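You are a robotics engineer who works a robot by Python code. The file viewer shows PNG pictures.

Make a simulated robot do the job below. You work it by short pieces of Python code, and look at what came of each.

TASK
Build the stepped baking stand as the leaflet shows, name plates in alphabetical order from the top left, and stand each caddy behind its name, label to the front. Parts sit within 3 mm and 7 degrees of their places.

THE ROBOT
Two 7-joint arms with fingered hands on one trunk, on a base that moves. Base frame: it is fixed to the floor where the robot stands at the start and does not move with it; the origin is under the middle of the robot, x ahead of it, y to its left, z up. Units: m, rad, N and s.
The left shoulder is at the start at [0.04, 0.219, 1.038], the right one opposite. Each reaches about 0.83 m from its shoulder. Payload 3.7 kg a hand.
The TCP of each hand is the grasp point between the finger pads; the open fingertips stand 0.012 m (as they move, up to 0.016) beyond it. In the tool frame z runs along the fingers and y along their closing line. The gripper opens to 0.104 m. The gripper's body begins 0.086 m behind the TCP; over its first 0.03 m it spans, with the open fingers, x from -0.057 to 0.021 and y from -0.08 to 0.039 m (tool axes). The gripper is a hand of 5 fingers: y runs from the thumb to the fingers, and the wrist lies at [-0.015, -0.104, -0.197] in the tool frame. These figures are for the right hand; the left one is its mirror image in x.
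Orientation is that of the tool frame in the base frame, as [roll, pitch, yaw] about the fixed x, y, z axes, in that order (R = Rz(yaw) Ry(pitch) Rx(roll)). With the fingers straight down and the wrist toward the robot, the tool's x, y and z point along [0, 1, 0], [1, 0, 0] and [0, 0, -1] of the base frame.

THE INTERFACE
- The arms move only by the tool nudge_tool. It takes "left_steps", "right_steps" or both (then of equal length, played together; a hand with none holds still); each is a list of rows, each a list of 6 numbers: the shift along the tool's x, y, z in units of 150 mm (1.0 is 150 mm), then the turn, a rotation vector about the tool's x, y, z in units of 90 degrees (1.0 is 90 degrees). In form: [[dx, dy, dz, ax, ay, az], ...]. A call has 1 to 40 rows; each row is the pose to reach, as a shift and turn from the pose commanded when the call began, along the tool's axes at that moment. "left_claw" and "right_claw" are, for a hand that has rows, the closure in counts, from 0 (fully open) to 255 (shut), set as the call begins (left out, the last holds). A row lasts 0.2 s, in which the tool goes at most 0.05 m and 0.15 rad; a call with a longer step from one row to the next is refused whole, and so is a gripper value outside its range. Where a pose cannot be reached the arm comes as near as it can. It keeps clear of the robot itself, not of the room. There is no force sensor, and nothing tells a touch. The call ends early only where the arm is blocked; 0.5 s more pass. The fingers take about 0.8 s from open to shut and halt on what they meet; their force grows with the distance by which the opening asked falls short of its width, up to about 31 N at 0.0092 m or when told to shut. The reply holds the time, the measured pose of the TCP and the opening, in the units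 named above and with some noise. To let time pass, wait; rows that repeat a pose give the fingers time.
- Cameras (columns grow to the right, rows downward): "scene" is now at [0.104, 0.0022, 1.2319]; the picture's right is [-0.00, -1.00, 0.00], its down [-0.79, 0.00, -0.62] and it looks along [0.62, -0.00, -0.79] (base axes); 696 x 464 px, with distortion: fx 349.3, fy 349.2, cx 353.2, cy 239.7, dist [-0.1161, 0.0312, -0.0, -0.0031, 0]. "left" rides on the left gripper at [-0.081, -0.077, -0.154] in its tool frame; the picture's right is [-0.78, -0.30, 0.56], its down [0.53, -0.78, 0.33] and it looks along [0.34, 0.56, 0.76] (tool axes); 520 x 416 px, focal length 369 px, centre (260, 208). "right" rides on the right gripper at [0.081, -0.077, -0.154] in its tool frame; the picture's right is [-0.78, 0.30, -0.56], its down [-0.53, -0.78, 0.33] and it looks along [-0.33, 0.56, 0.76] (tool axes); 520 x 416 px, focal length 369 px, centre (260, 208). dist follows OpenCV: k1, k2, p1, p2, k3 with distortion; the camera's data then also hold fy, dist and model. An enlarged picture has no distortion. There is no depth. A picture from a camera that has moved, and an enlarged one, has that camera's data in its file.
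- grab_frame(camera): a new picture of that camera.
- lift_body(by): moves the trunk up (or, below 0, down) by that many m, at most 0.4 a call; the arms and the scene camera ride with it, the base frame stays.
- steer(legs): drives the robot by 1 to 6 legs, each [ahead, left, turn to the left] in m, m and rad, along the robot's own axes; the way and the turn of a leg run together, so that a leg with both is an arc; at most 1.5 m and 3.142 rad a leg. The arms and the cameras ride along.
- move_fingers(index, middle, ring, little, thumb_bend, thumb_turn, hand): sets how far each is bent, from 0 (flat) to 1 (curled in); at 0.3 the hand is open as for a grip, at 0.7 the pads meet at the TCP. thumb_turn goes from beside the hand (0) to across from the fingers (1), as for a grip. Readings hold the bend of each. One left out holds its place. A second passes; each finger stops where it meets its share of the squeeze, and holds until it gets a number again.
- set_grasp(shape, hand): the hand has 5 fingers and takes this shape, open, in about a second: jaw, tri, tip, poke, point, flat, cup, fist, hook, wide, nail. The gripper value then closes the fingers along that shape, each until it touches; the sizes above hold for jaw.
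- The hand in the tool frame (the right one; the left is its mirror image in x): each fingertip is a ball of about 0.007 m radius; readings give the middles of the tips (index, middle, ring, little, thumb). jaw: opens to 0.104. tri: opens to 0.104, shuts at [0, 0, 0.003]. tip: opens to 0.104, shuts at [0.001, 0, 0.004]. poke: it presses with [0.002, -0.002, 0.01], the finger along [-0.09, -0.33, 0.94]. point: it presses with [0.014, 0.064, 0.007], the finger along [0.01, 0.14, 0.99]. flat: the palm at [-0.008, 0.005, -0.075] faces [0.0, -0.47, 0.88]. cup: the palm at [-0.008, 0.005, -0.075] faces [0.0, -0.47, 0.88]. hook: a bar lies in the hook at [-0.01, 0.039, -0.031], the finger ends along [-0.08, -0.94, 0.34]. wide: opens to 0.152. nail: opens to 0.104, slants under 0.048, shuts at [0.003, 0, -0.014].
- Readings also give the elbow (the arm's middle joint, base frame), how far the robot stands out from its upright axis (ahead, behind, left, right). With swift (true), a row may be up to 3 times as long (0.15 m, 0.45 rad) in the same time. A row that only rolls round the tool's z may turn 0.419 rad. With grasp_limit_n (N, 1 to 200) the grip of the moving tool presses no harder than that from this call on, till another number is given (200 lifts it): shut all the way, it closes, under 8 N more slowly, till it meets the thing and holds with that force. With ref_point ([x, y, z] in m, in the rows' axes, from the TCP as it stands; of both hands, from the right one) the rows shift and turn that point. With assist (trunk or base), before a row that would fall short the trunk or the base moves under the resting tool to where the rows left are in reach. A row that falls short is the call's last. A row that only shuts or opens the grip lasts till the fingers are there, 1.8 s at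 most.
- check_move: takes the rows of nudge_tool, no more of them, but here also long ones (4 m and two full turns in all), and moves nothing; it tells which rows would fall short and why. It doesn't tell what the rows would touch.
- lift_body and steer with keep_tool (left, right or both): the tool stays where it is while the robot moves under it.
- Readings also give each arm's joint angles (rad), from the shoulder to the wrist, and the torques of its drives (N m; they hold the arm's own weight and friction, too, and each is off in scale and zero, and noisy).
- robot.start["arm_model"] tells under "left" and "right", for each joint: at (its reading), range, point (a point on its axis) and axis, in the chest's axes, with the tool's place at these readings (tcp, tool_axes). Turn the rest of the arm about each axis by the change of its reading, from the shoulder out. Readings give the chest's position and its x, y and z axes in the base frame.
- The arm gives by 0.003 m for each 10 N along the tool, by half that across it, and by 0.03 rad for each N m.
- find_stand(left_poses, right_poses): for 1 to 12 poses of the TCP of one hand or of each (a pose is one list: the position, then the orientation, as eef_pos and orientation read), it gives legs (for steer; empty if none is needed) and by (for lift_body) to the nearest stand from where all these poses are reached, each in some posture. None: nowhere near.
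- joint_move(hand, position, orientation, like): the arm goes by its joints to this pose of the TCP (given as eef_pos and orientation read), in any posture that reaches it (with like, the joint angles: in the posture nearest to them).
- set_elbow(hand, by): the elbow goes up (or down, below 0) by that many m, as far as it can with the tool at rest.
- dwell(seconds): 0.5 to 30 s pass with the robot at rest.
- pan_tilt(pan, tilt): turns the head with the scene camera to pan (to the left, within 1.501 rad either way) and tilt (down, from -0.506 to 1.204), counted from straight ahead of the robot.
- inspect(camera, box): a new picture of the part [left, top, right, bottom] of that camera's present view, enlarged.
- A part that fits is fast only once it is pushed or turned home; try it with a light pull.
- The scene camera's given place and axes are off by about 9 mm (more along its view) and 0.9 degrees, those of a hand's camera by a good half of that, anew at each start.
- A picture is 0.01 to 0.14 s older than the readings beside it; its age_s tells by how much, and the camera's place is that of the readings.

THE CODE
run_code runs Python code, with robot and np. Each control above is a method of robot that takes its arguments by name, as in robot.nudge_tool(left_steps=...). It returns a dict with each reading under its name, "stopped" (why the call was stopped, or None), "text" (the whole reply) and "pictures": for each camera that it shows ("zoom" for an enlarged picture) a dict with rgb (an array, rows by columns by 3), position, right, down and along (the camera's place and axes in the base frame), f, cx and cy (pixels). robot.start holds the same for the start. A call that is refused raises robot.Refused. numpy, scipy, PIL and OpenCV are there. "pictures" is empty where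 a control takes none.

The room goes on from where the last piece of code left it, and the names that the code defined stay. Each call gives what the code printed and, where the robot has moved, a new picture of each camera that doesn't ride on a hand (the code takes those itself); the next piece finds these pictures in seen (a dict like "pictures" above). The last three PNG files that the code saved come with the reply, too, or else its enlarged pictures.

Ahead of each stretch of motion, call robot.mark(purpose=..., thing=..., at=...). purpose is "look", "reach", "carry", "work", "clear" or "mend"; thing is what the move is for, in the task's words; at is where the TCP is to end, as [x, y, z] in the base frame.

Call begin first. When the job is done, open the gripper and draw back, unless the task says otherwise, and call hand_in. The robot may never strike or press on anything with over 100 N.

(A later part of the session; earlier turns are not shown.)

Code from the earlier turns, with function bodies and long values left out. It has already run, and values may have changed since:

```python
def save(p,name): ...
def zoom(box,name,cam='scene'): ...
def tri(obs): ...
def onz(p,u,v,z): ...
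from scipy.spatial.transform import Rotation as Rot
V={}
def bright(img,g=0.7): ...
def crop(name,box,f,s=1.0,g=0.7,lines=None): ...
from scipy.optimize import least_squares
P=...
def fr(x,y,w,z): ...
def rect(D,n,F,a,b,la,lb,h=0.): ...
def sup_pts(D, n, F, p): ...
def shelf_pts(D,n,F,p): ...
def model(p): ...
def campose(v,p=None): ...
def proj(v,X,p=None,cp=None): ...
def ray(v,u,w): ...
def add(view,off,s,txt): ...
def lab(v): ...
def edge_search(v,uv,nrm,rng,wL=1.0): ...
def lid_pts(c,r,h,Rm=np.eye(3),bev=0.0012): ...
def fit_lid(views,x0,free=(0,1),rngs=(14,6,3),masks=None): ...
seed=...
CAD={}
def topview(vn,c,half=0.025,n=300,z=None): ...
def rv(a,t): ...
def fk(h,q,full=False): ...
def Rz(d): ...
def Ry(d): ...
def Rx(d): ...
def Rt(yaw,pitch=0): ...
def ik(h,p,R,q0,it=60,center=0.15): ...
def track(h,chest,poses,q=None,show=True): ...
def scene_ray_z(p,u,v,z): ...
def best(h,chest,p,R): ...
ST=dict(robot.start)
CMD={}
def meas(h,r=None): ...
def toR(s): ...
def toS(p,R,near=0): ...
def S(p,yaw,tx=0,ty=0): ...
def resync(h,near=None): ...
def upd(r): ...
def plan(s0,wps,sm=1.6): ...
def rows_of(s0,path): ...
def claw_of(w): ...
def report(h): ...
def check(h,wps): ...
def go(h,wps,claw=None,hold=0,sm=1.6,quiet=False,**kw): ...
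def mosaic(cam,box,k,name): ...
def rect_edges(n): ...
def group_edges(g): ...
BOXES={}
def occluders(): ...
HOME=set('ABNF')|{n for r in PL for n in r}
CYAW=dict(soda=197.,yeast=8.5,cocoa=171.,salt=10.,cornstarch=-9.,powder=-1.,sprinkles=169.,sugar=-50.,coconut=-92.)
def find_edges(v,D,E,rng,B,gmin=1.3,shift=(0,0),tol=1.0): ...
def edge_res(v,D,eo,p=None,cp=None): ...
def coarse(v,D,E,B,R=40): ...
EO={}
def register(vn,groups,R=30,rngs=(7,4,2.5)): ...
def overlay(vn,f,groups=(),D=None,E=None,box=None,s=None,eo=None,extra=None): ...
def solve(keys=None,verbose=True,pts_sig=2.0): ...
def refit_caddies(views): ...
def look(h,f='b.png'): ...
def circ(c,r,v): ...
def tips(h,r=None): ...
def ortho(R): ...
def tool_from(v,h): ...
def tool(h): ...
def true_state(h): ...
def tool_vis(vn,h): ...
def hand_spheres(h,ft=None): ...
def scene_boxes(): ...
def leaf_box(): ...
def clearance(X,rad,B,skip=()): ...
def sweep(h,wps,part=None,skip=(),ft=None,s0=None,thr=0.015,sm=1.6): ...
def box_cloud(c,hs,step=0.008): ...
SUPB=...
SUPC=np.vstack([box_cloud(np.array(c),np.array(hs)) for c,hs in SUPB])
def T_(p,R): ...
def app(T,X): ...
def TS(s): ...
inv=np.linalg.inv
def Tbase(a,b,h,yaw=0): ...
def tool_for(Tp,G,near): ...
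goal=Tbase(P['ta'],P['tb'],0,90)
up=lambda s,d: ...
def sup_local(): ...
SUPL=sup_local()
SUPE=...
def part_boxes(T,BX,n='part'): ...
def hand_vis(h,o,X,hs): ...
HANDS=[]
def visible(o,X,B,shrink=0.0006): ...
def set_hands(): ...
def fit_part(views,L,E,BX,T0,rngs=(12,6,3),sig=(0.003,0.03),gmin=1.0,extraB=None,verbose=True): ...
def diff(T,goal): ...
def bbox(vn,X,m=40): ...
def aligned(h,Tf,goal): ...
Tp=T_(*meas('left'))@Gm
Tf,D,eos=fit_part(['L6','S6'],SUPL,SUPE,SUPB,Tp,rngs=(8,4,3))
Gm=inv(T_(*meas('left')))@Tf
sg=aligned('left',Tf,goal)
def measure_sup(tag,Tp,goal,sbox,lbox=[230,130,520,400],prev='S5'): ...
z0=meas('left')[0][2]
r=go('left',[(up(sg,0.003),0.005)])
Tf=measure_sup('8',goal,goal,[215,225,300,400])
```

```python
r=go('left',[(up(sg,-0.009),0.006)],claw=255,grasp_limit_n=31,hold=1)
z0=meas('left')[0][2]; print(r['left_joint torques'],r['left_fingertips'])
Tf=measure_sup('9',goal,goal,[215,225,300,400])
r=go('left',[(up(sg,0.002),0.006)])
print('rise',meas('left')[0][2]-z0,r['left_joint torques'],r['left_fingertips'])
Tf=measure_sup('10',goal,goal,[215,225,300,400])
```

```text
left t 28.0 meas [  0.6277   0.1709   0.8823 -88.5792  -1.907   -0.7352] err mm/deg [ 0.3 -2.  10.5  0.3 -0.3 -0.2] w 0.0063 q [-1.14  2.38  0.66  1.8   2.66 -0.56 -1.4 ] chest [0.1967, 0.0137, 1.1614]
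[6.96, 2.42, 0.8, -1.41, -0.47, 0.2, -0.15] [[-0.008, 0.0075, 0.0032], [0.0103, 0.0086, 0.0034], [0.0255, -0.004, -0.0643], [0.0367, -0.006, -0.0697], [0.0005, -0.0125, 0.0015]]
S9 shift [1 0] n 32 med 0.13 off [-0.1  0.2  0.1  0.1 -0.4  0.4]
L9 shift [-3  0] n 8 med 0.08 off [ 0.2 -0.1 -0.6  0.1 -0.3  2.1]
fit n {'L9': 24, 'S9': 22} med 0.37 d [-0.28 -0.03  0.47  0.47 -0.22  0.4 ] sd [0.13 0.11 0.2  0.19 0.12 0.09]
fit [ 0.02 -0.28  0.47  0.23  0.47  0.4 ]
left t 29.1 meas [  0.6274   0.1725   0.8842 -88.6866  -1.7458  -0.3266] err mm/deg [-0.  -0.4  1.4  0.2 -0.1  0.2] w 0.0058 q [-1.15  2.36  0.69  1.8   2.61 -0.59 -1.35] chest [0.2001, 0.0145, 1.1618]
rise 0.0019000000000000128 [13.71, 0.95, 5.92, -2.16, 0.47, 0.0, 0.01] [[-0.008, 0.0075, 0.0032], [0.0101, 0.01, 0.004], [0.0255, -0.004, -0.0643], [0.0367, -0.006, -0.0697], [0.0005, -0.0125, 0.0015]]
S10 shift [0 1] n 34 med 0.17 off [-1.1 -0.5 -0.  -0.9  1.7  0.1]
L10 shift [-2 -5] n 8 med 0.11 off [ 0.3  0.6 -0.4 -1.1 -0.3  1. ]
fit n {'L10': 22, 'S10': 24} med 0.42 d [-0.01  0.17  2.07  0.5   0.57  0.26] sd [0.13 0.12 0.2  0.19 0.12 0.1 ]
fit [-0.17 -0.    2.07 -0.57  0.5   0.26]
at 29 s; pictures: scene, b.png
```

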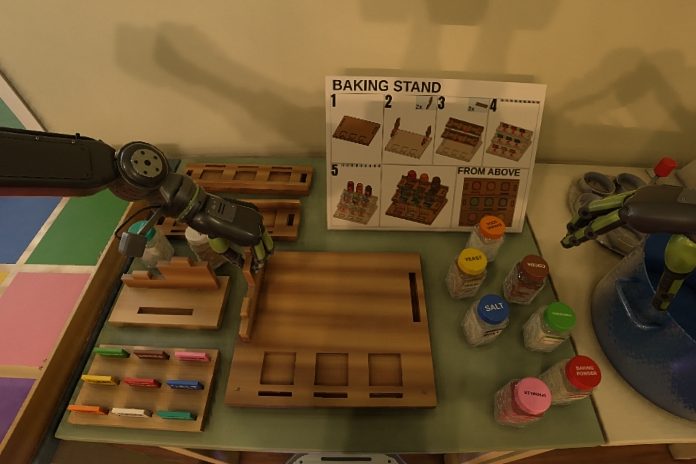

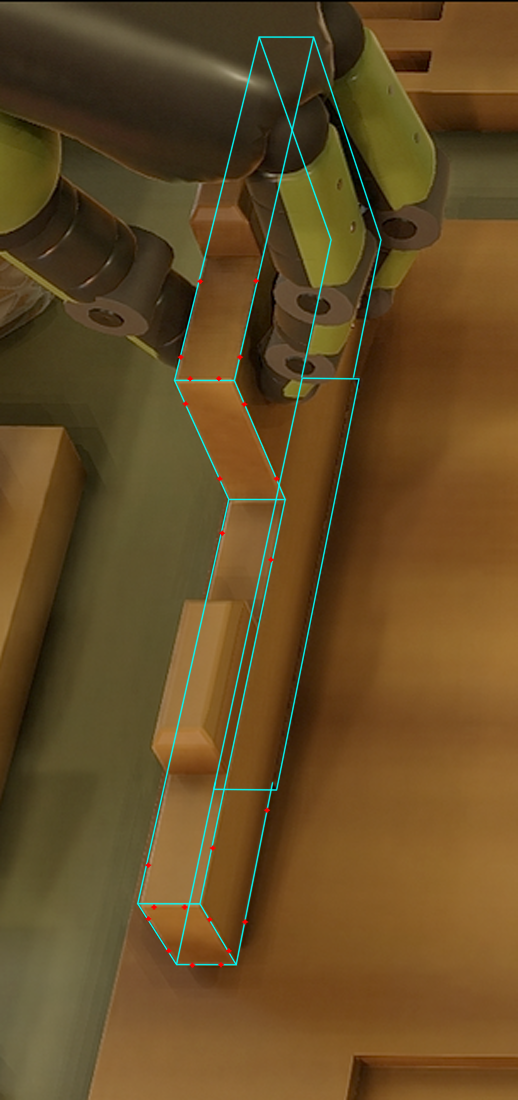

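```python
go('left',[(up(sg,-0.001),0.006)],sm=0.4)
robot.mark(purpose='clear',thing='first side support',at=[sg[0],sg[1],1.04])
go('left',[],claw=claw_of(0.034),hold=1,quiet=True)
go('left',[(up(sg,0.045),0.02),(S([0.60,0.21,1.04],-100),0.045)])
BOXES.update(part_boxes(goal,SUPB[:4],'supL'))
FBs=fr(P['Bx'],P['By'],P['rw'],P['rz']); gB=FBs(0,-0.02,0.063)
ch=np.array(ST['chest position']); tp=np.array([0.59,0.30,1.03])
q,e,mg=ik('left',tp-ch,Rt(-125),[1.7,0.9,-1.8,1.7,2.0,-1.5,-1.6]); print(q,e,mg,fk('left',q,True)[2][3]+ch)
robot.mark(purpose='reach',thing='second side support',at=gB.round(4).tolist())
try:
    r=upd(robot.joint_move(hand='left',position=tp.tolist(),orientation=Rot.from_matrix(Rt(-125)).as_euler('xyz').tolist(),like=q.tolist()))
    CMD['left']=S(tp,-125); report('left')
except robot.Refused as e: print('refused',e)
```

```text
left t 29.6 meas [  0.628    0.1725   0.8826 -88.6867  -1.8031  -0.3279] err mm/deg [ 0.6 -0.4  2.8  0.2 -0.2  0.2] w 0.0057 q [-1.15  2.36  0.69  1.8   2.61 -0.58 -1.35] chest [0.1998, 0.0146, 1.1619]
left t 33.0 meas [   0.5997    0.2089    1.0423 -100.0267    0.0699   -0.1287] err mm/deg [-0.3 -1.1  2.3 -0.   0.1 -0.1] w 0.0353 q [-0.77  2.24  0.74  1.82  2.64 -1.09 -1.32] chest [0.2004, 0.0137, 1.1618]
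[ 1.6385  1.0946 -1.4581  1.6111  2.2681 -1.7604 -1.5377] 2.401945558004348e-16 0.24677296069210386 [0.4022 0.5034 1.1767]
left t 38.2 meas [   0.5893    0.2994    1.0296 -124.893    -0.136    -0.2544] err mm/deg [-0.7 -0.6 -0.4  0.1 -0.1 -0.3] w 0.0353 q [ 1.66  1.1  -1.48  1.62  2.28 -1.75 -1.53] chest [0.1993, 0.0155, 1.1599]
at 38 s; pictures: scene
```

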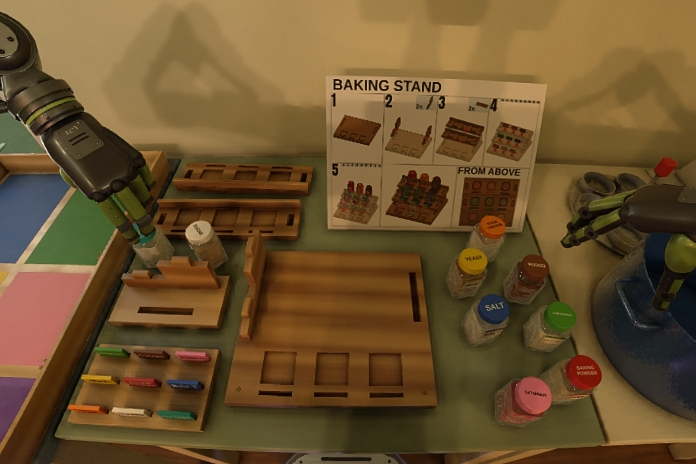

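```python
for k,(u,v) in seed.items(): CAD[k]=onz(V['S0'],u,v,P['tz']+0.0932)
HANDS.clear(); refit_caddies(['S0','S2'])
yB=-180+np.degrees(P['rw']); sB=S(gB,yB)
wps=[(up(sB,0.055),0.04),(sB,0.018)]
sweep('left',wps); print(check('left',wps))
```

```text
soda [ 0.7112 -0.258   0.8928  0.0234  0.0144] 0.28 144
yeast [ 0.6348 -0.2045  0.8925  0.0234  0.0144] 0.18 144
cocoa [ 0.621  -0.3123  0.8924  0.0233  0.0143] 0.3 144
salt [ 0.5437 -0.2193  0.8922  0.0233  0.0144] 0.21 144
cornstarch [ 0.5285 -0.3258  0.8922  0.0234  0.0143] 0.24 144
powder [ 0.4403 -0.332   0.8921  0.0233  0.0146] 0.52 144
sprinkles [ 0.4121 -0.2465  0.8919  0.0235  0.0144] 0.27 144
sugar [0.6945 0.2797 0.8922 0.0235 0.0142] 0.16 144
coconut [0.6958 0.3914 0.8924 0.0234 0.0144] 0.19 144
hand 12 rows: {'B1': (np.float64(10.5), 10.7), 'B3': (np.float64(10.9), 9.7)}
every row is in reach
left fingertips at the last pose, as now bent (base frame): [[0.597, 0.319, 0.877], [0.597, 0.302, 0.877], [0.628, 0.286, 0.937], [0.629, 0.274, 0.943], [0.646, 0.311, 0.878]]
at 38 s; pictures: scene
```

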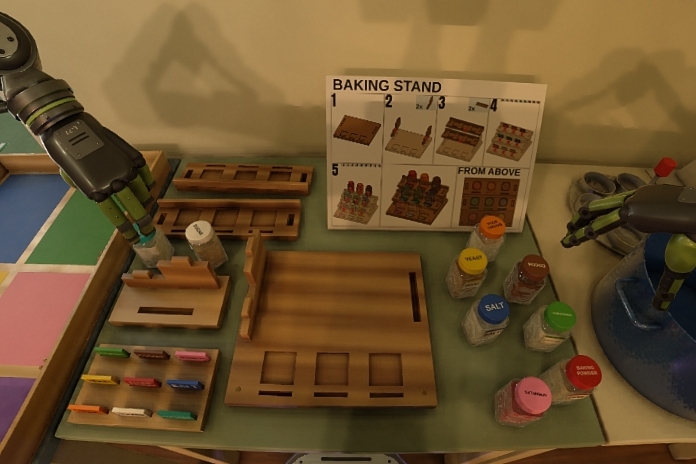

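```python
r=go('left',wps)
err=(meas('left')[0]-gB); print(err)
if np.abs(err).max()<0.004:
    r=go('left',[],claw=255,hold=1,grasp_limit_n=20); print(r['left_fingertips'])
    TB=T_([P['Bx'],P['By'],P['rz']],Rz(np.degrees(P['rw'])))
    G=inv(TS(CMD['left']))@TB; Gm=inv(T_(*meas('left')))@TB
    goal=Tbase(P['ta'],-P['tb'],0,90); sg=tool_for(goal,G,-90); print(sg)
    c=CMD['left']
    wps=[(up(c,0.025),0.012),(S([c[0]-0.012,c[1],0.965],-178),0.03),(S([0.585,0.27,1.015],-160),0.045),(S([0.60,0.08,1.015],-115),0.048),(up(sg,0.065),0.045),(up(sg,0.024),0.018)]
    HOME.discard('B'); sweep('left',wps,app(G,SUPC),skip=('rack','table'),thr=0.03); print(check('left',wps))
look('left')
```

```text
left t 41.1 meas [   0.6226    0.3113    0.8811 -180.4704   -0.1697    0.2645] err mm/deg [ 1.2  0.2 -0.3 -0.  -0.2  0.3] w 0.0353 q [ 1.56  0.77 -1.83  1.37  1.98 -1.85 -2.55] chest [0.1989, 0.015, 1.1643]
[ 0.0012  0.0002 -0.0003]
left t 43.0 meas [   0.6225    0.3108    0.8808 -180.3558   -0.1703    0.2642] err mm/deg [ 1.1 -0.3 -0.6  0.1 -0.2  0.3] w 0.0031 q [ 1.56  0.77 -1.83  1.37  1.98 -1.85 -2.55] chest [0.1989, 0.0148, 1.1642]
[[-0.0117, 0.0063, 0.0041], [0.0081, 0.0078, 0.0031], [0.0261, -0.0064, -0.0602], [0.0355, -0.0077, -0.0663], [-0.0001, -0.0159, 0.0036]]
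[  0.6252  -0.1111   0.8815 -90.4164   0.       0.    ]
hand 21 rows: {'csugar': (np.float64(25.7), 0.0)}
part 21 rows: {'base': (np.float64(6.0), 21.0)}
every row is in reach
left fingertips at the last pose, as now bent (base frame): [[0.613, -0.117, 0.902], [0.633, -0.118, 0.903], [0.65, -0.104, 0.966], [0.661, -0.103, 0.972], [0.624, -0.096, 0.903]]
left cam in tool [-0.0808 -0.0752 -0.1553] [0.3335 0.5559 0.7614] [-0.776  -0.2967  0.5567]
at 43 s; pictures: scene, b.png
```

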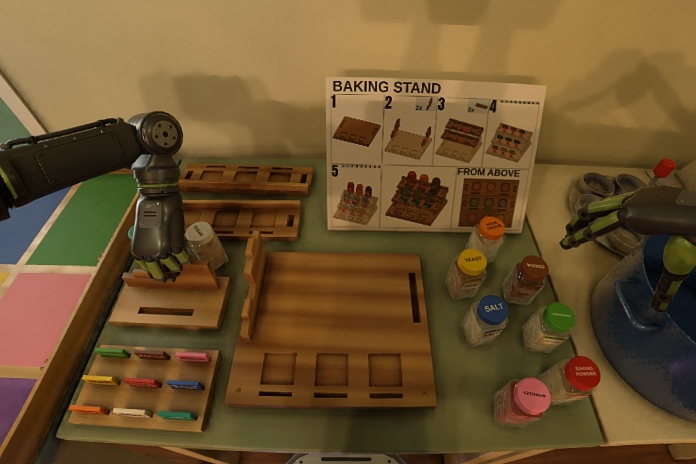

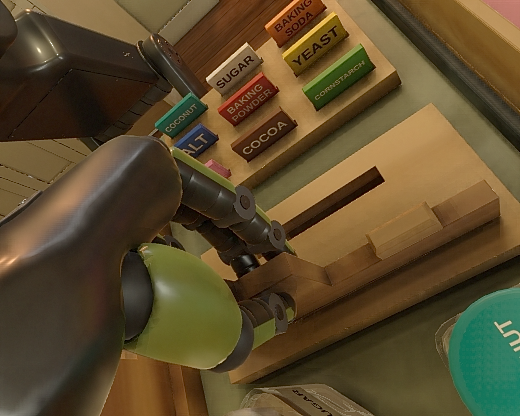

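```python
robot.mark(purpose='carry',thing='second side support',at=sg[:3].round(4).tolist())
r=go('left',wps); print(r['left_fingertips'])
def measure_part(tag,Tp,goal,sbox,L,E,BX,groups=['base'],hand='left',lbox=[170,0,520,416],rngs=(14,7,3),extra_views=(),show=None,sig=(0.003,0.03),k=5):
    set_hands(); hv=hand[0].upper()+tag; mosaic(hand,lbox,3,hv); mosaic('scene',sbox,k,'S'+tag)
    BOXES.update(part_boxes(Tp,BX,'held')); register('S'+tag,groups,R=12,rngs=(4,2.5)); register(hv,groups,R=20)
    for k_ in list(BOXES):
        if k_.startswith('held'): del BOXES[k_]
    Tf,D,eos=fit_part([hv,'S'+tag,*extra_views],L,E,BX,Tp,rngs=rngs,sig=sig); print('fit',diff(Tf,goal))
    D.update(model(P)); Es=E+sum([group_edges(g) for g in groups],[])
    overlay('S'+tag,'b.png',D=D,E=Es,eo=eos['S'+tag],box=bbox('S'+tag,app(Tf,np.array(list(L.values()))),80),s=show); overlay(hv,'a.png',D=D,E=Es,eo=eos[hv]+EO[hv],s=0.8); return Tf
Tf=measure_part('11',T_(*meas('left'))@Gm,goal,[225,235,445,415],SUPL,SUPE,SUPB)
```

```text
left t 47.7 meas [  0.6245  -0.1117   0.904  -90.5733   0.2076   0.1698] err mm/deg [-0.7 -0.6 -1.5 -0.2  0.2  0.2] w 0.0028 q [ 1.79  0.1  -2.05  1.52  2.16 -0.54 -0.5 ] chest [0.2002, 0.0125, 1.1597]
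[[-0.0108, 0.0068, 0.0057], [0.0089, 0.0053, 0.0032], [0.0253, -0.0041, -0.0646], [0.0376, -0.0057, -0.0695], [-0.0026, -0.0142, 0.003]]
S11 shift [1 0] n 56 med 0.11 off [ 0.4  0.1  0.1  0.1 -0.7  0.7]
L11 shift [ 1 12] n 2 med 0.05 off [ 0.3 -0.1  0.1  0.1  0.  -0.6]
fit n {'L11': 10, 'S11': 14} med 0.3 d [ 5.25  0.13 -1.52  0.02 -1.58  2.58] sd [0.33 0.33 1.1  0.37 0.17 0.15]
fit [-1.45  4.14 21.76  2.06  0.34  2.34]
at 48 s; pictures: scene, b.png, a.png
```

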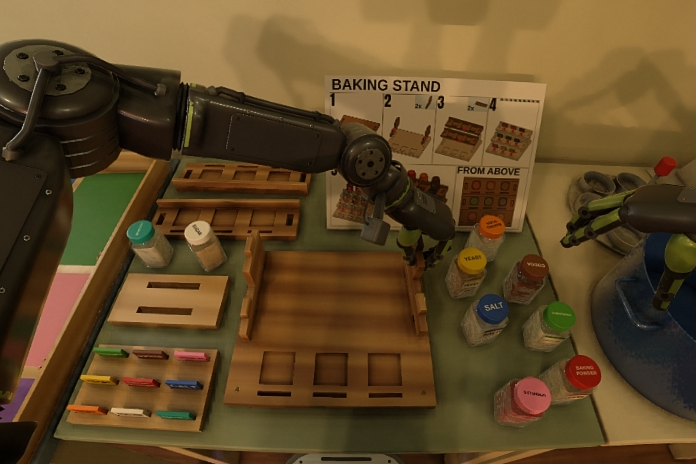

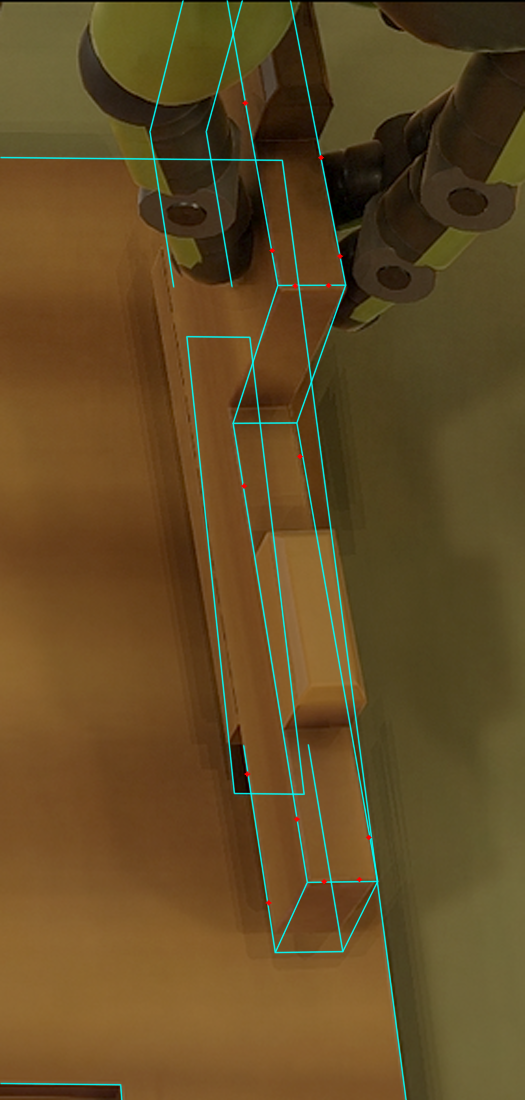

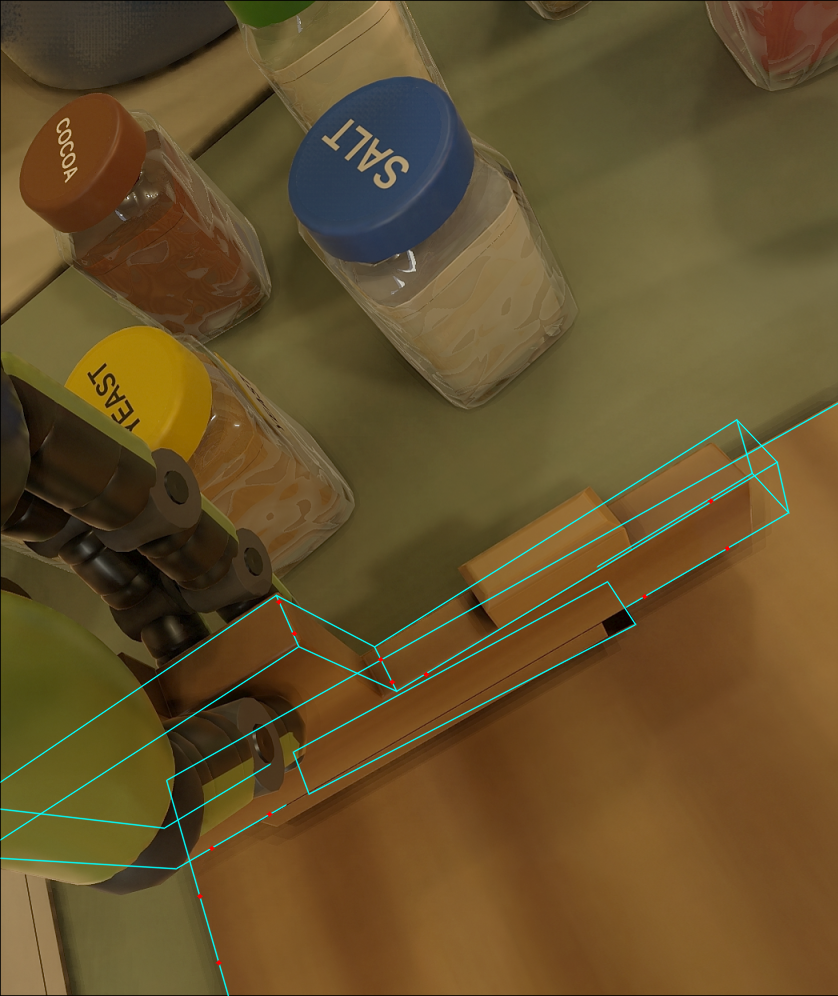

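```python
def view_of(vn,box,s=None):
    H,W=V[vn]['rgb'].shape[:2];l,t,r,b=[int(max(box[0],0)),int(max(box[1],0)),int(min(box[2],W)),int(min(box[3],H))];s=s or min(3,1400/(r-l),1100/(b-t));return np.array([l,t]),s
def fit_pts(obs,L,T0,sig=(0.01,0.2)):
    mk=lambda x:T0@T_(x[:3],Rot.from_rotvec(x[3:]).as_matrix())
    f=lambda x:np.concatenate([proj(V[vn],app(mk(x),L[k]))-uv for vn,k,uv in obs]+[x/np.array([sig[0]]*3+[sig[1]]*3)])
    s=least_squares(f,np.zeros(6),x_scale=0.002,loss='soft_l1');print('pts res',s.fun[:-6].round(1));return mk(s.x)
o,s=view_of('S11',bbox('S11',app(Tf,np.array(list(SUPL.values()))),80))
obs=[('L11',k,np.array(u)/0.8) for k,u in dict(uloFL=(714,444),uloBL=(751,487),ubotBL=(752,537),uhiFL=(277,596),uhiBL=(298,645),uloBR=(386,695)).items()]
obs+=[('S11',k,o+np.array(u)/s) for k,u in dict(uloBL=(306,884),uloFL=(377,881),ubotBL=(272,934),ubotFL=(341,931),uhiBL=(277,287),uhiFL=(343,287),uloBR=(229,408),uloFR=(294,407)).items()]
T1=fit_pts(obs,SUPL,Tf); print(diff(T1,goal))
Tf,D,eos=fit_part(['L11','S11'],SUPL,SUPE,SUPB,T1,rngs=(5,3)); print('fit',diff(Tf,goal))
D.update(model(P)); overlay('S11','b.png',D=D,E=SUPE+rect_edges('btR'),eo=eos['S11'],box=bbox('S11',app(Tf,SUPC),80)); overlay('L11','a.png',D=D,E=SUPE+group_edges('base'),eo=eos['L11'],s=0.8)
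```

```text
pts res [-1.1  0.6  0.3 -2.6  1.9 -0.4  0.5 -0.2  3.4  1.5 -5.1  4.9  0.  -2.4 -1.1 -2.   0.6 -0.2 -1.1  0.3  1.5  1.4  2.3  0.6  2.1 -0.4  1.1 -0.7]
[ 5.65  3.56 20.5   1.92 -4.97  3.24]
fit n {'L11': 20, 'S11': 22} med 0.45 d [ 1.15  0.16  1.16 -0.61 -0.93  0.69] sd [0.18 0.17 0.48 0.37 0.17 0.16]
fit [ 5.34  4.66 21.68  2.83 -5.57  3.96]
at 48 s; pictures: b.png, a.png
```

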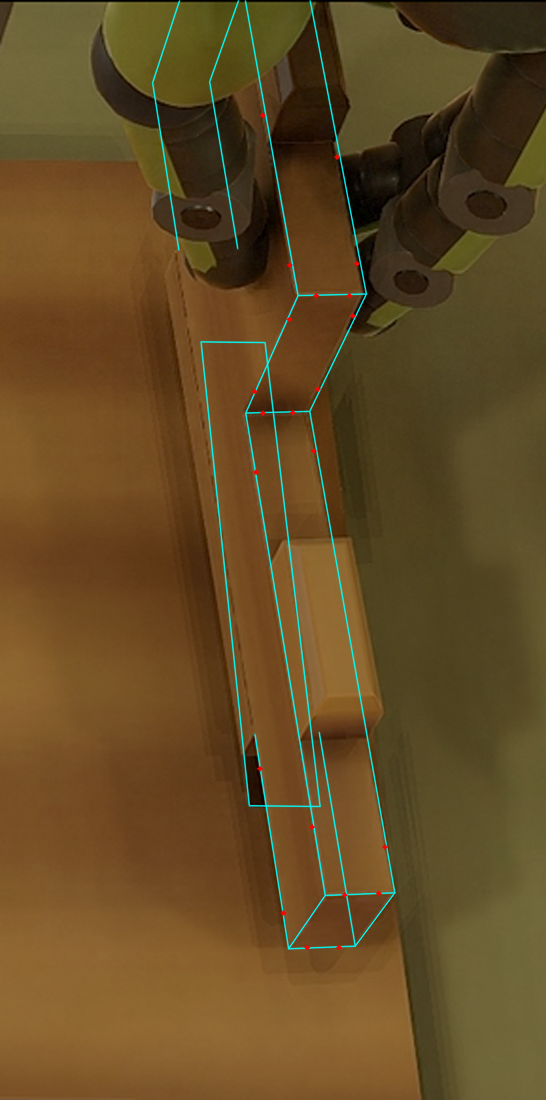

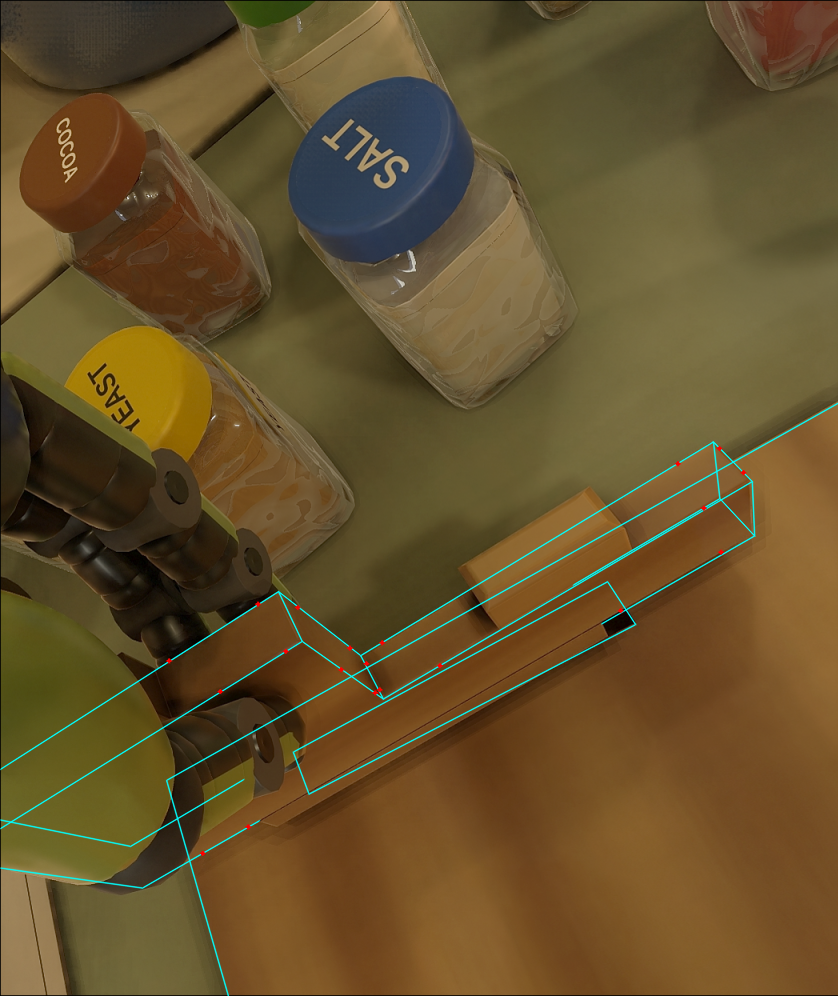

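```python
Gm=inv(T_(*meas('left')))@Tf
sg=aligned('left',Tf,goal); print(sg)
r=go('left',[(up(sg,0.0185),0.008)]); print(r['left_fingertips'])
Tp=T_(*meas('left'))@Gm; print('by reading',diff(Tp,goal))
Tf=measure_part('12',Tp,goal,[325,235,445,415],SUPL,SUPE,SUPB,lbox=[230,130,520,416],rngs=(8,4,3))
```

```text
[  0.6259  -0.1138   0.8823 -94.3826  -2.6364   5.6592]
left t 49.2 meas [  0.6259  -0.1137   0.9003 -94.33    -2.5321   5.5953] err mm/deg [-0.   0.1 -0.5  0.1  0.1 -0.1] w 0.0028 q [ 1.66  0.14 -1.92  1.41  2.25 -0.69 -0.7 ] chest [0.2004, 0.0126, 1.1597]
[[-0.0092, 0.0071, 0.0049], [0.0089, 0.0053, 0.0032], [0.0253, -0.0041, -0.0646], [0.0376, -0.0057, -0.0695], [-0.0026, -0.0142, 0.003]]
by reading [ 1.12  0.52 19.32 -0.09 -0.21  0.23]
S12 shift [1 0] n 34 med 0.09 off [-0.1 -0.4 -0.1 -0.6 -0.3  0.1]
L12 shift [-2  3] n 6 med 0.06 off [ 0.  -0.1  0.6  0.5  0.   1.7]
fit n {'L12': 22, 'S12': 24} med 0.32 d [ 0.18 -1.25 -0.92 -0.9   0.12  0.74] sd [0.13 0.16 0.29 0.16 0.12 0.09]
fit [ 2.38  0.69 18.4  -0.22 -1.11  0.97]
at 49 s; pictures: scene, b.png, a.png
```

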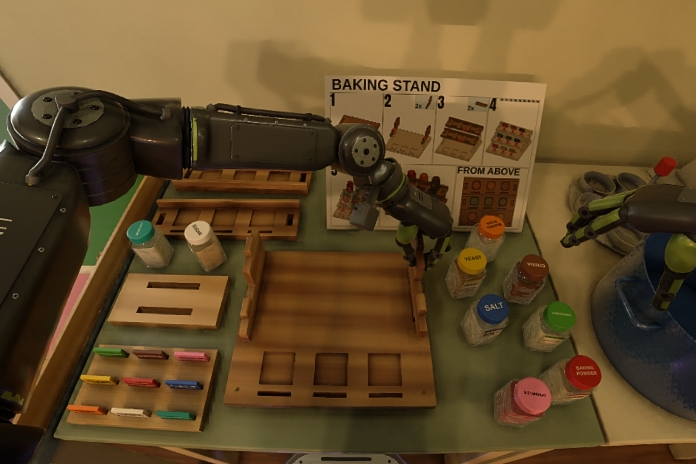

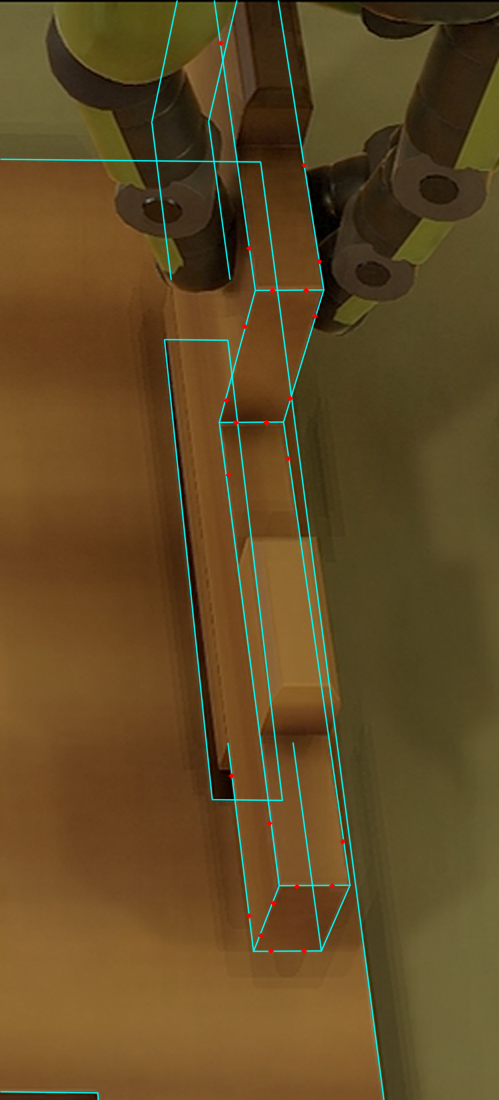

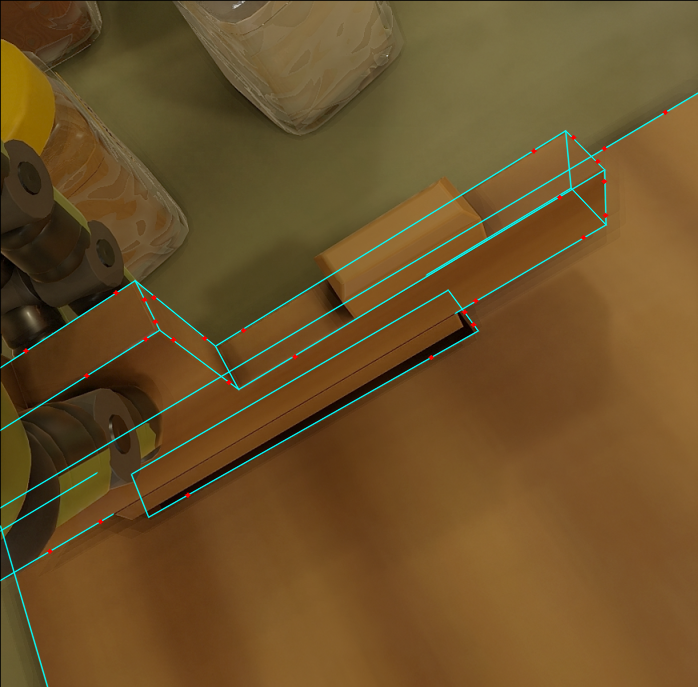

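```python
Gm=inv(T_(*meas('left')))@Tf
sg=aligned('left',Tf,goal)
robot.mark(purpose='work',thing='second side support',at=sg[:3].round(4).tolist())
r=go('left',[(up(sg,0.016),0.004),(up(sg,-0.003),0.005)],sm=1.0); print(r['left_joint torques'])
Tp=T_(*meas('left'))@Gm; print('by reading',diff(Tp,goal))
Tf=measure_part('13',goal,goal,[325,235,445,415],SUPL,SUPE,SUPB,lbox=[230,130,520,416],rngs=(8,4,3))
```

```text
left t 50.6 meas [  0.6245  -0.1161   0.8818 -95.1628  -2.354    6.6588] err mm/deg [-0.2 -1.1  2.8  0.2 -0.  -0.1] w 0.0029 q [ 1.6   0.12 -1.91  1.36  2.24 -0.71 -0.74] chest [0.1997, 0.0127, 1.1597]
[13.89, -0.69, 5.85, -1.44, 0.31, 0.24, -0.09]
by reading [-0.1  -1.33  0.24 -0.13 -0.08  0.11]
S13 shift [1 0] n 36 med 0.1 off [-0.2 -0.4 -0.1 -0.5 -0.1 -0. ]
L13 shift [ 12 -20] n 4 med 0.26 off [ 0.2  1.  -2.2 -2.2 -0.1 -5.8]
fit n {'L13': 22, 'S13': 22} med 0.46 d [ 0.2   0.99 -1.49  1.67 -1.31 -0.53] sd [0.23 0.15 0.36 0.21 0.21 0.14]
fit [-0.99  0.21 -1.49  1.32  1.66 -0.53]
at 51 s; pictures: scene, b.png, a.png
```

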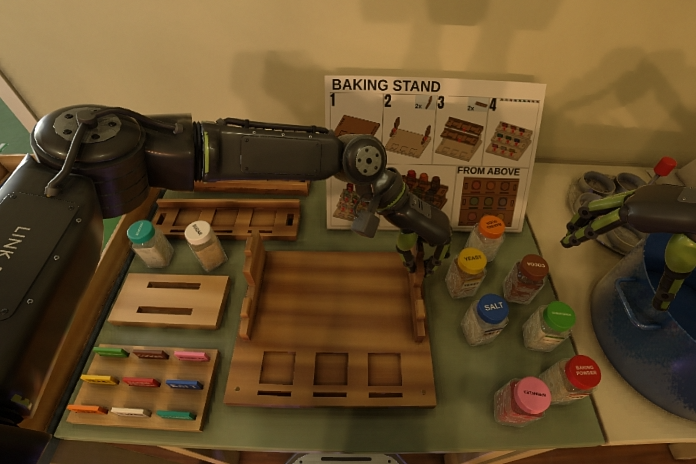

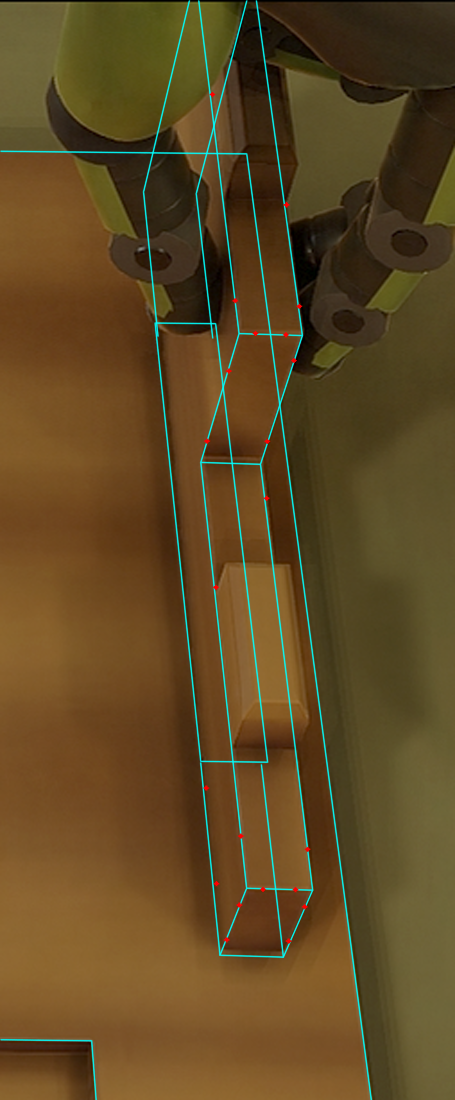

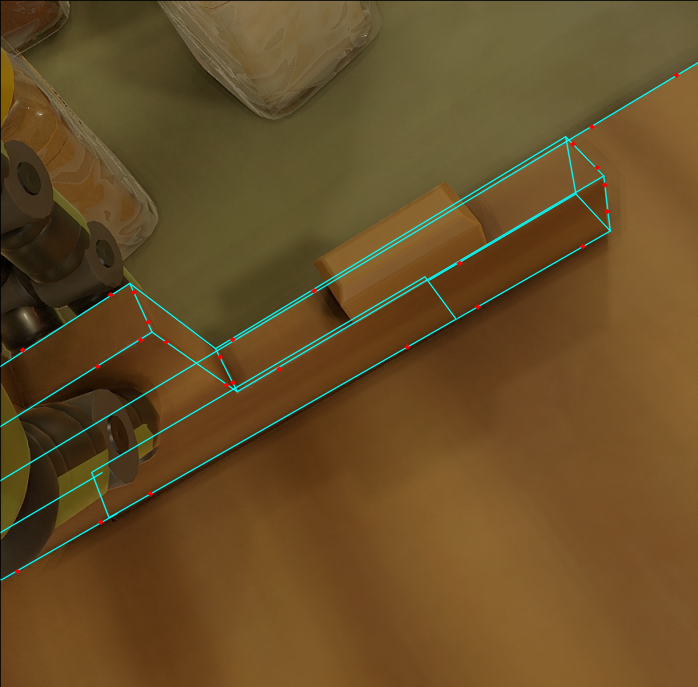

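```python
del EO['L13'], EO['L12'], EO['L11']
robot.mark(purpose='clear',thing='second side support',at=[sg[0],sg[1],0.95])
go('left',[(up(sg,-0.0005),0.006)],claw=claw_of(0.032),sm=0.3,hold=1,quiet=True)
BOXES.update(part_boxes(goal,SUPB[:4],'supR'))
TN=T_([P['Nx'],P['Ny'],P['tz']+P['hT']],Rz(np.degrees(P['Nw'])))
gN=app(TN,[-0.0045,-0.014,-P['hT']+0.0135]); sN=S(gN,np.degrees(P['Nw']))
wps=[(up(sg,0.05),0.022),(S([0.64,-0.06,0.975],-80),0.045),(S([gN[0]-0.01,gN[1]-0.02,0.965],-5),0.048),(up(sN,0.12),0.03)]
sweep('left',wps,thr=0.02); t=check('left',wps); print(t)
if t.startswith('every'):
    robot.mark(purpose='reach',thing='near shelf',at=gN.round(4).tolist())
    go('left',wps)
    r=upd(robot.set_grasp(shape='jaw',hand='left')); print(r['left_fingertips'])
    look('left')
```

```text
hand 17 rows: {'supR0': (np.float64(7.0), 0.7), 'supR2': (np.float64(9.6), 1.7)}
every row is in reach
left fingertips at the last pose, as now bent (base frame): [[0.814, 0.251, 0.929], [0.812, 0.27, 0.929], [0.785, 0.286, 0.996], [0.786, 0.298, 1.001], [0.767, 0.26, 0.93]]
left t 55.4 meas [ 0.7924  0.2609  0.9328 -0.2745  0.1729  0.205 ] err mm/deg [0.8 0.2 0.2 0.2 0.2 0.2] w 0.0327 q [ 1.89  0.79 -2.15  1.62  1.21 -0.8   1.04] chest [0.1998, 0.0135, 1.1614]
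[[-0.0059, 0.0537, 0.0039], [0.0113, 0.0586, 0.0035], [0.0265, 0.0506, 0.0017], [0.0441, 0.047, -0.0139], [-0.0008, -0.059, 0.0024]]
left cam in tool [-0.0821 -0.077  -0.1543] [0.3339 0.558  0.7598] [-0.7762 -0.2945  0.5574]
at 57 s; pictures: scene, b.png
```

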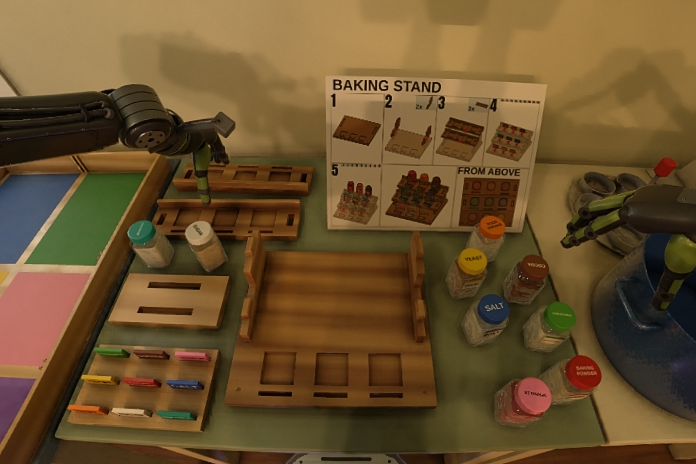

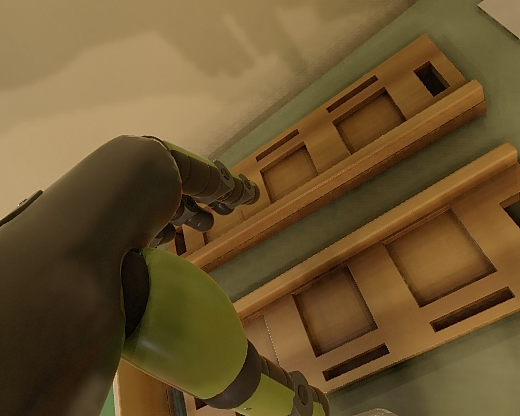

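```python
set_hands()
mosaic('scene',[120,100,445,415],5,'S14'); mosaic('left',[170,0,520,416],3,'L14')
register('S14',['base','racks','N','F'],R=12,rngs=(4,2.5)); register('L14',['N','F'],R=20)
print(toS(*tool_vis('L14','left')),meas('left')[0])
SUPT={}
for n,b in (('supL',P['tb']),('supR',-P['tb'])):
    g=Tbase(P['ta'],b,0,90); sav={k:BOXES.pop(k) for k in list(BOXES) if k.startswith(n)}
    T,D,eos=fit_part(['S14'],SUPL,SUPE,SUPB,g,rngs=(6,3),sig=(0.0005,0.02)); print(n,diff(T,g)); SUPT[n]=T; BOXES.update(sav)
def cad_outline(k,h,a=0.0248,r=0.008):
    t=np.linspace(0,np.pi/2,6);q=np.vstack([np.stack([(a-r)+r*np.cos(t),(a-r)+r*np.sin(t),0*t],1)@Rz(90*i).T for i in range(4)]);q=np.vstack([q,q[:1]])
    return q@Rz(CYAW[k]).T+[CAD[k][0],CAD[k][1],CAD[k][2]-0.0932+h]
ex=[circ(s[:3],s[3],V['S14']) for s in HANDS[0]]+[cad_outline(k,h) for k in ('sugar','coconut') for h in (0.002,0.068)]
overlay('S14','b.png',['N','F'],box=[0,0,1150,1000],extra=ex,eo=[])
overlay('L14','a.png',['N','F'],extra=[circ(c,0.007,V['L14']) for c in tips('left')])
```

```text
S14 shift [1 0] n 172 med 0.16 off [-0.5  0.3 -0.   0.5  0.4 -0.2]
L14 shift [-1 -7] n 84 med 0.19 off [ 0.6  1.9  0.   0.4 -0.4  1.3]
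[ 0.7911  0.2605  0.9323 -0.4474  0.1068 -0.0243] [0.7922 0.2608 0.9328]
fit n {'S14': 28} med 0.35 d [ 0.23  0.04 -0.16 -0.27 -0.13  0.61] sd [0.29 0.34 0.45 0.31 0.31 0.12]
supL [-0.04  0.23 -0.16  0.13 -0.27  0.61]
fit n {'S14': 26} med 0.23 d [-0.2  -0.25  0.23  0.12  0.25 -0.54] sd [0.21 0.43 0.52 0.27 0.24 0.12]
supR [ 0.25 -0.21  0.23 -0.25  0.12 -0.54]
at 64 s; pictures: b.png, a.png
```

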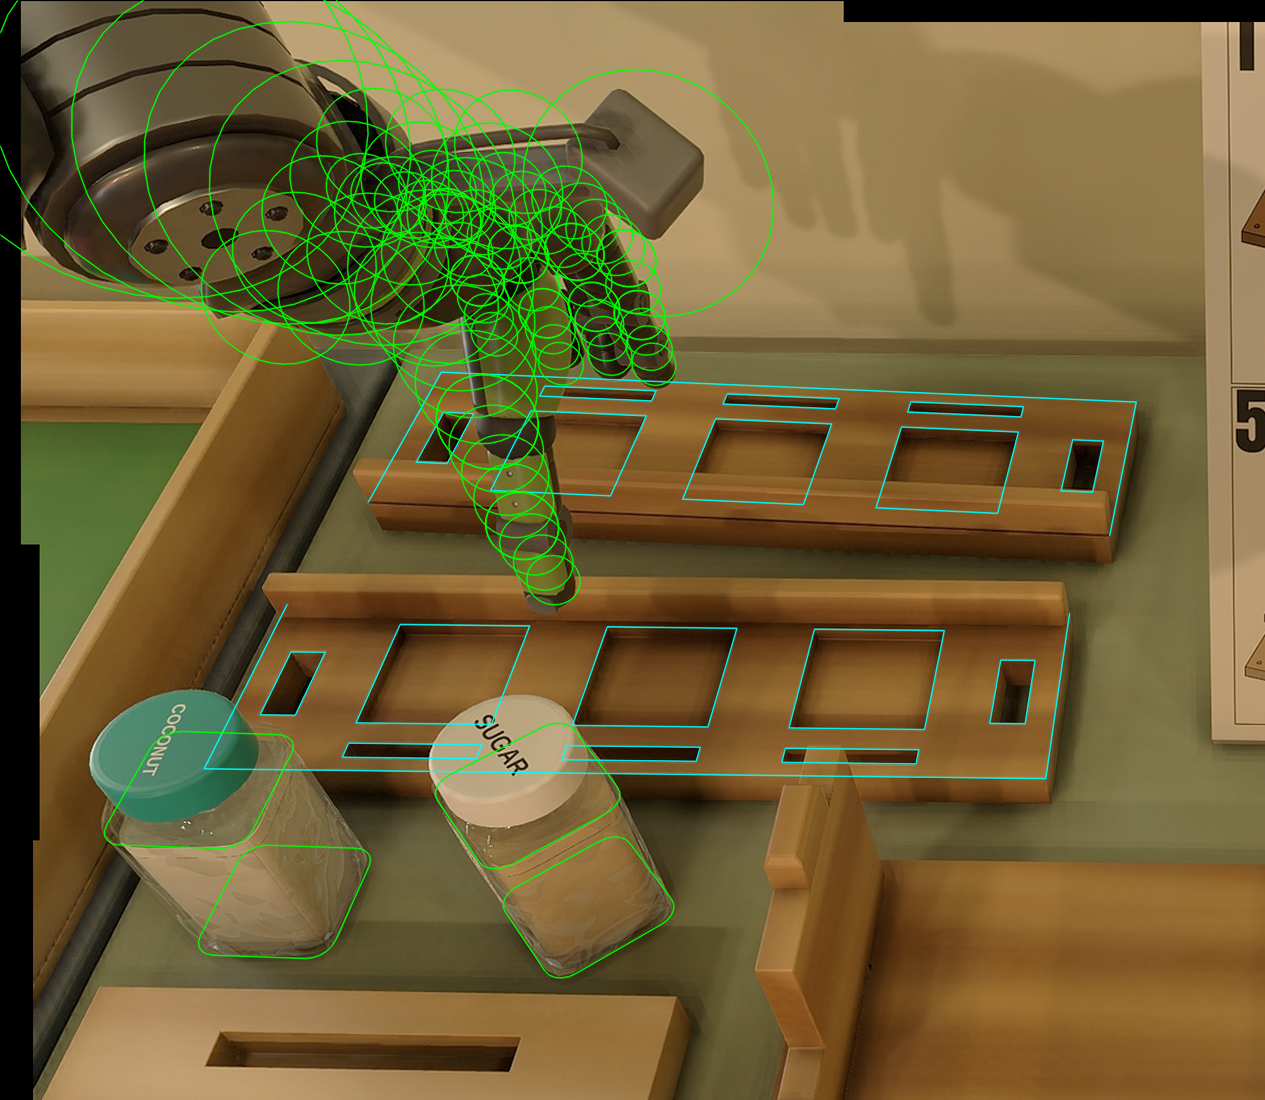

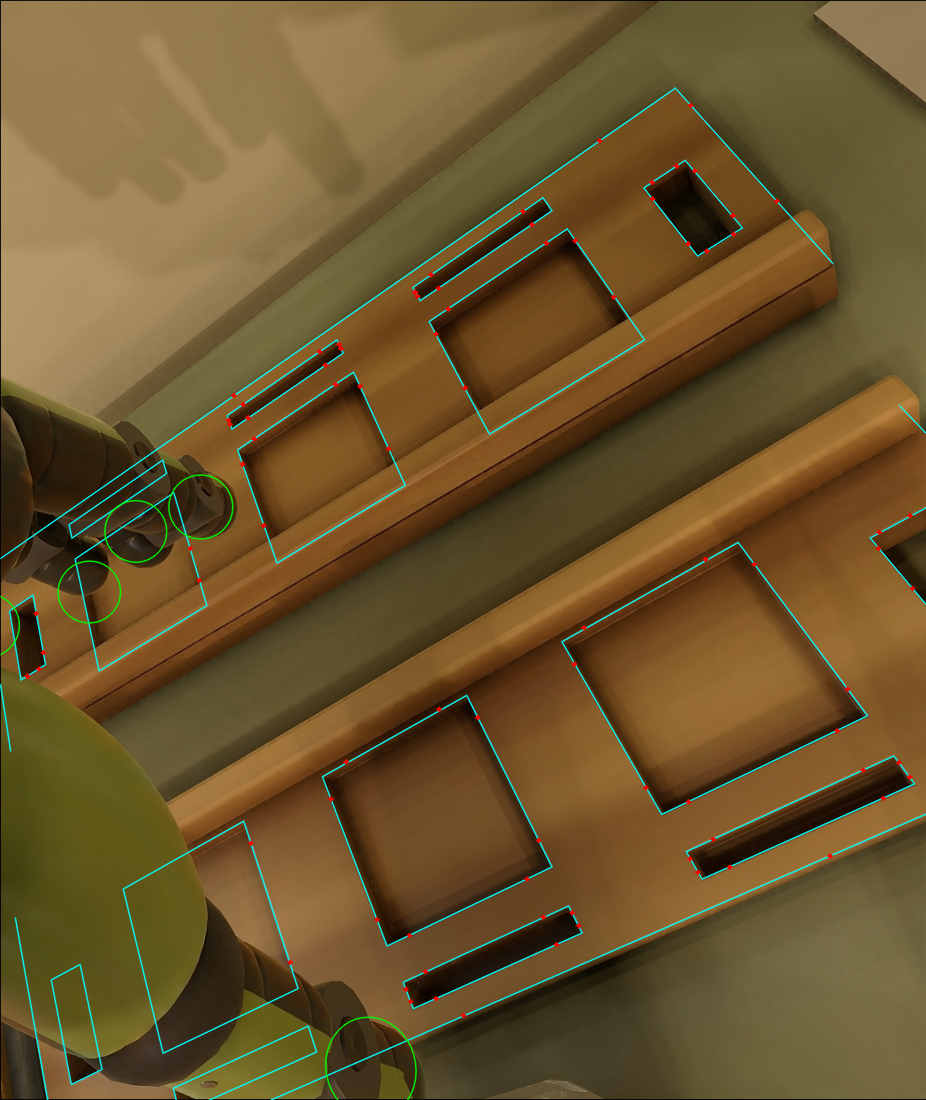

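```python
a,e=tri([(V['leaf'],40,35),(V['S2'],*proj(V['S2'],scene_ray_z(seen['scene'],327,76,1.0)))]) if 'scene' in seen else (None,None)
print('leaflet top left',a,e, onz(V['leaf'],47,550,P['tz']),onz(V['leaf'],750,47,a[2]) if a is not None else None)
ft=np.array([[-0.006,0.056,0.004],[0.0113,0.056,0.004],[0.027,0.057,0.001],[0.043,0.054,-0.017],[0,-0.0565,0.0025]])
gN=app(TN,[-0.0045,-0.016,-P['hT']+0.0135]); sN=S(gN,np.degrees(P['Nw']))
sweep('left',[(sN,0.02)],ft=ft,thr=0.02)
r=go('left',[(up(sN,0.03),0.025)],claw=claw_of(0.098)); print(r['left_fingertips']); print(tips('left'))
look('left'); set_hands(); mosaic('scene',[160,150,276,270],6,'S15'); overlay('S15','a.png',['N'],extra=[circ(c,0.007,V['S15']) for c in tips('left')],s=1.5)
```

```text
leaflet top left [0.9201 0.0501 1.0649] [0.0013, 0.0013] [0.7765 0.0538 0.7991] [ 0.9118 -0.3627  1.0649]
hand 8 rows: {'Nr': (np.float64(5.1), 8.0), 'csugar': (np.float64(4.3), 5.3), 'table': (np.float64(2.0), 8.0), 'N': (np.float64(3.0), 7.3)}
left t 67.9 meas [ 0.7903  0.2599  0.8428 -0.3892  0.116   0.2051] err mm/deg [-1.2  1.2  0.2  0.   0.1  0.2] w 0.0959 q [ 1.7   0.75 -2.16  1.55  0.99 -0.69  1.21] chest [0.1999, 0.0135, 1.1611]
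[[-0.0063, 0.053, 0.0046], [0.0103, 0.0563, 0.0046], [0.0268, 0.0569, 0.0005], [0.0429, 0.0554, -0.0179], [0.0006, -0.0569, 0.0021]]
[[0.8432 0.2532 0.838 ]
 [0.8467 0.2698 0.838 ]
 [0.8474 0.2863 0.8421]
 [0.8461 0.3024 0.8606]
 [0.7334 0.2609 0.8409]]
left cam in tool [-0.0823 -0.077  -0.1541] [0.3351 0.5562 0.7605] [-0.7765 -0.2942  0.5572]
at 68 s; pictures: scene, b.png, a.png
```

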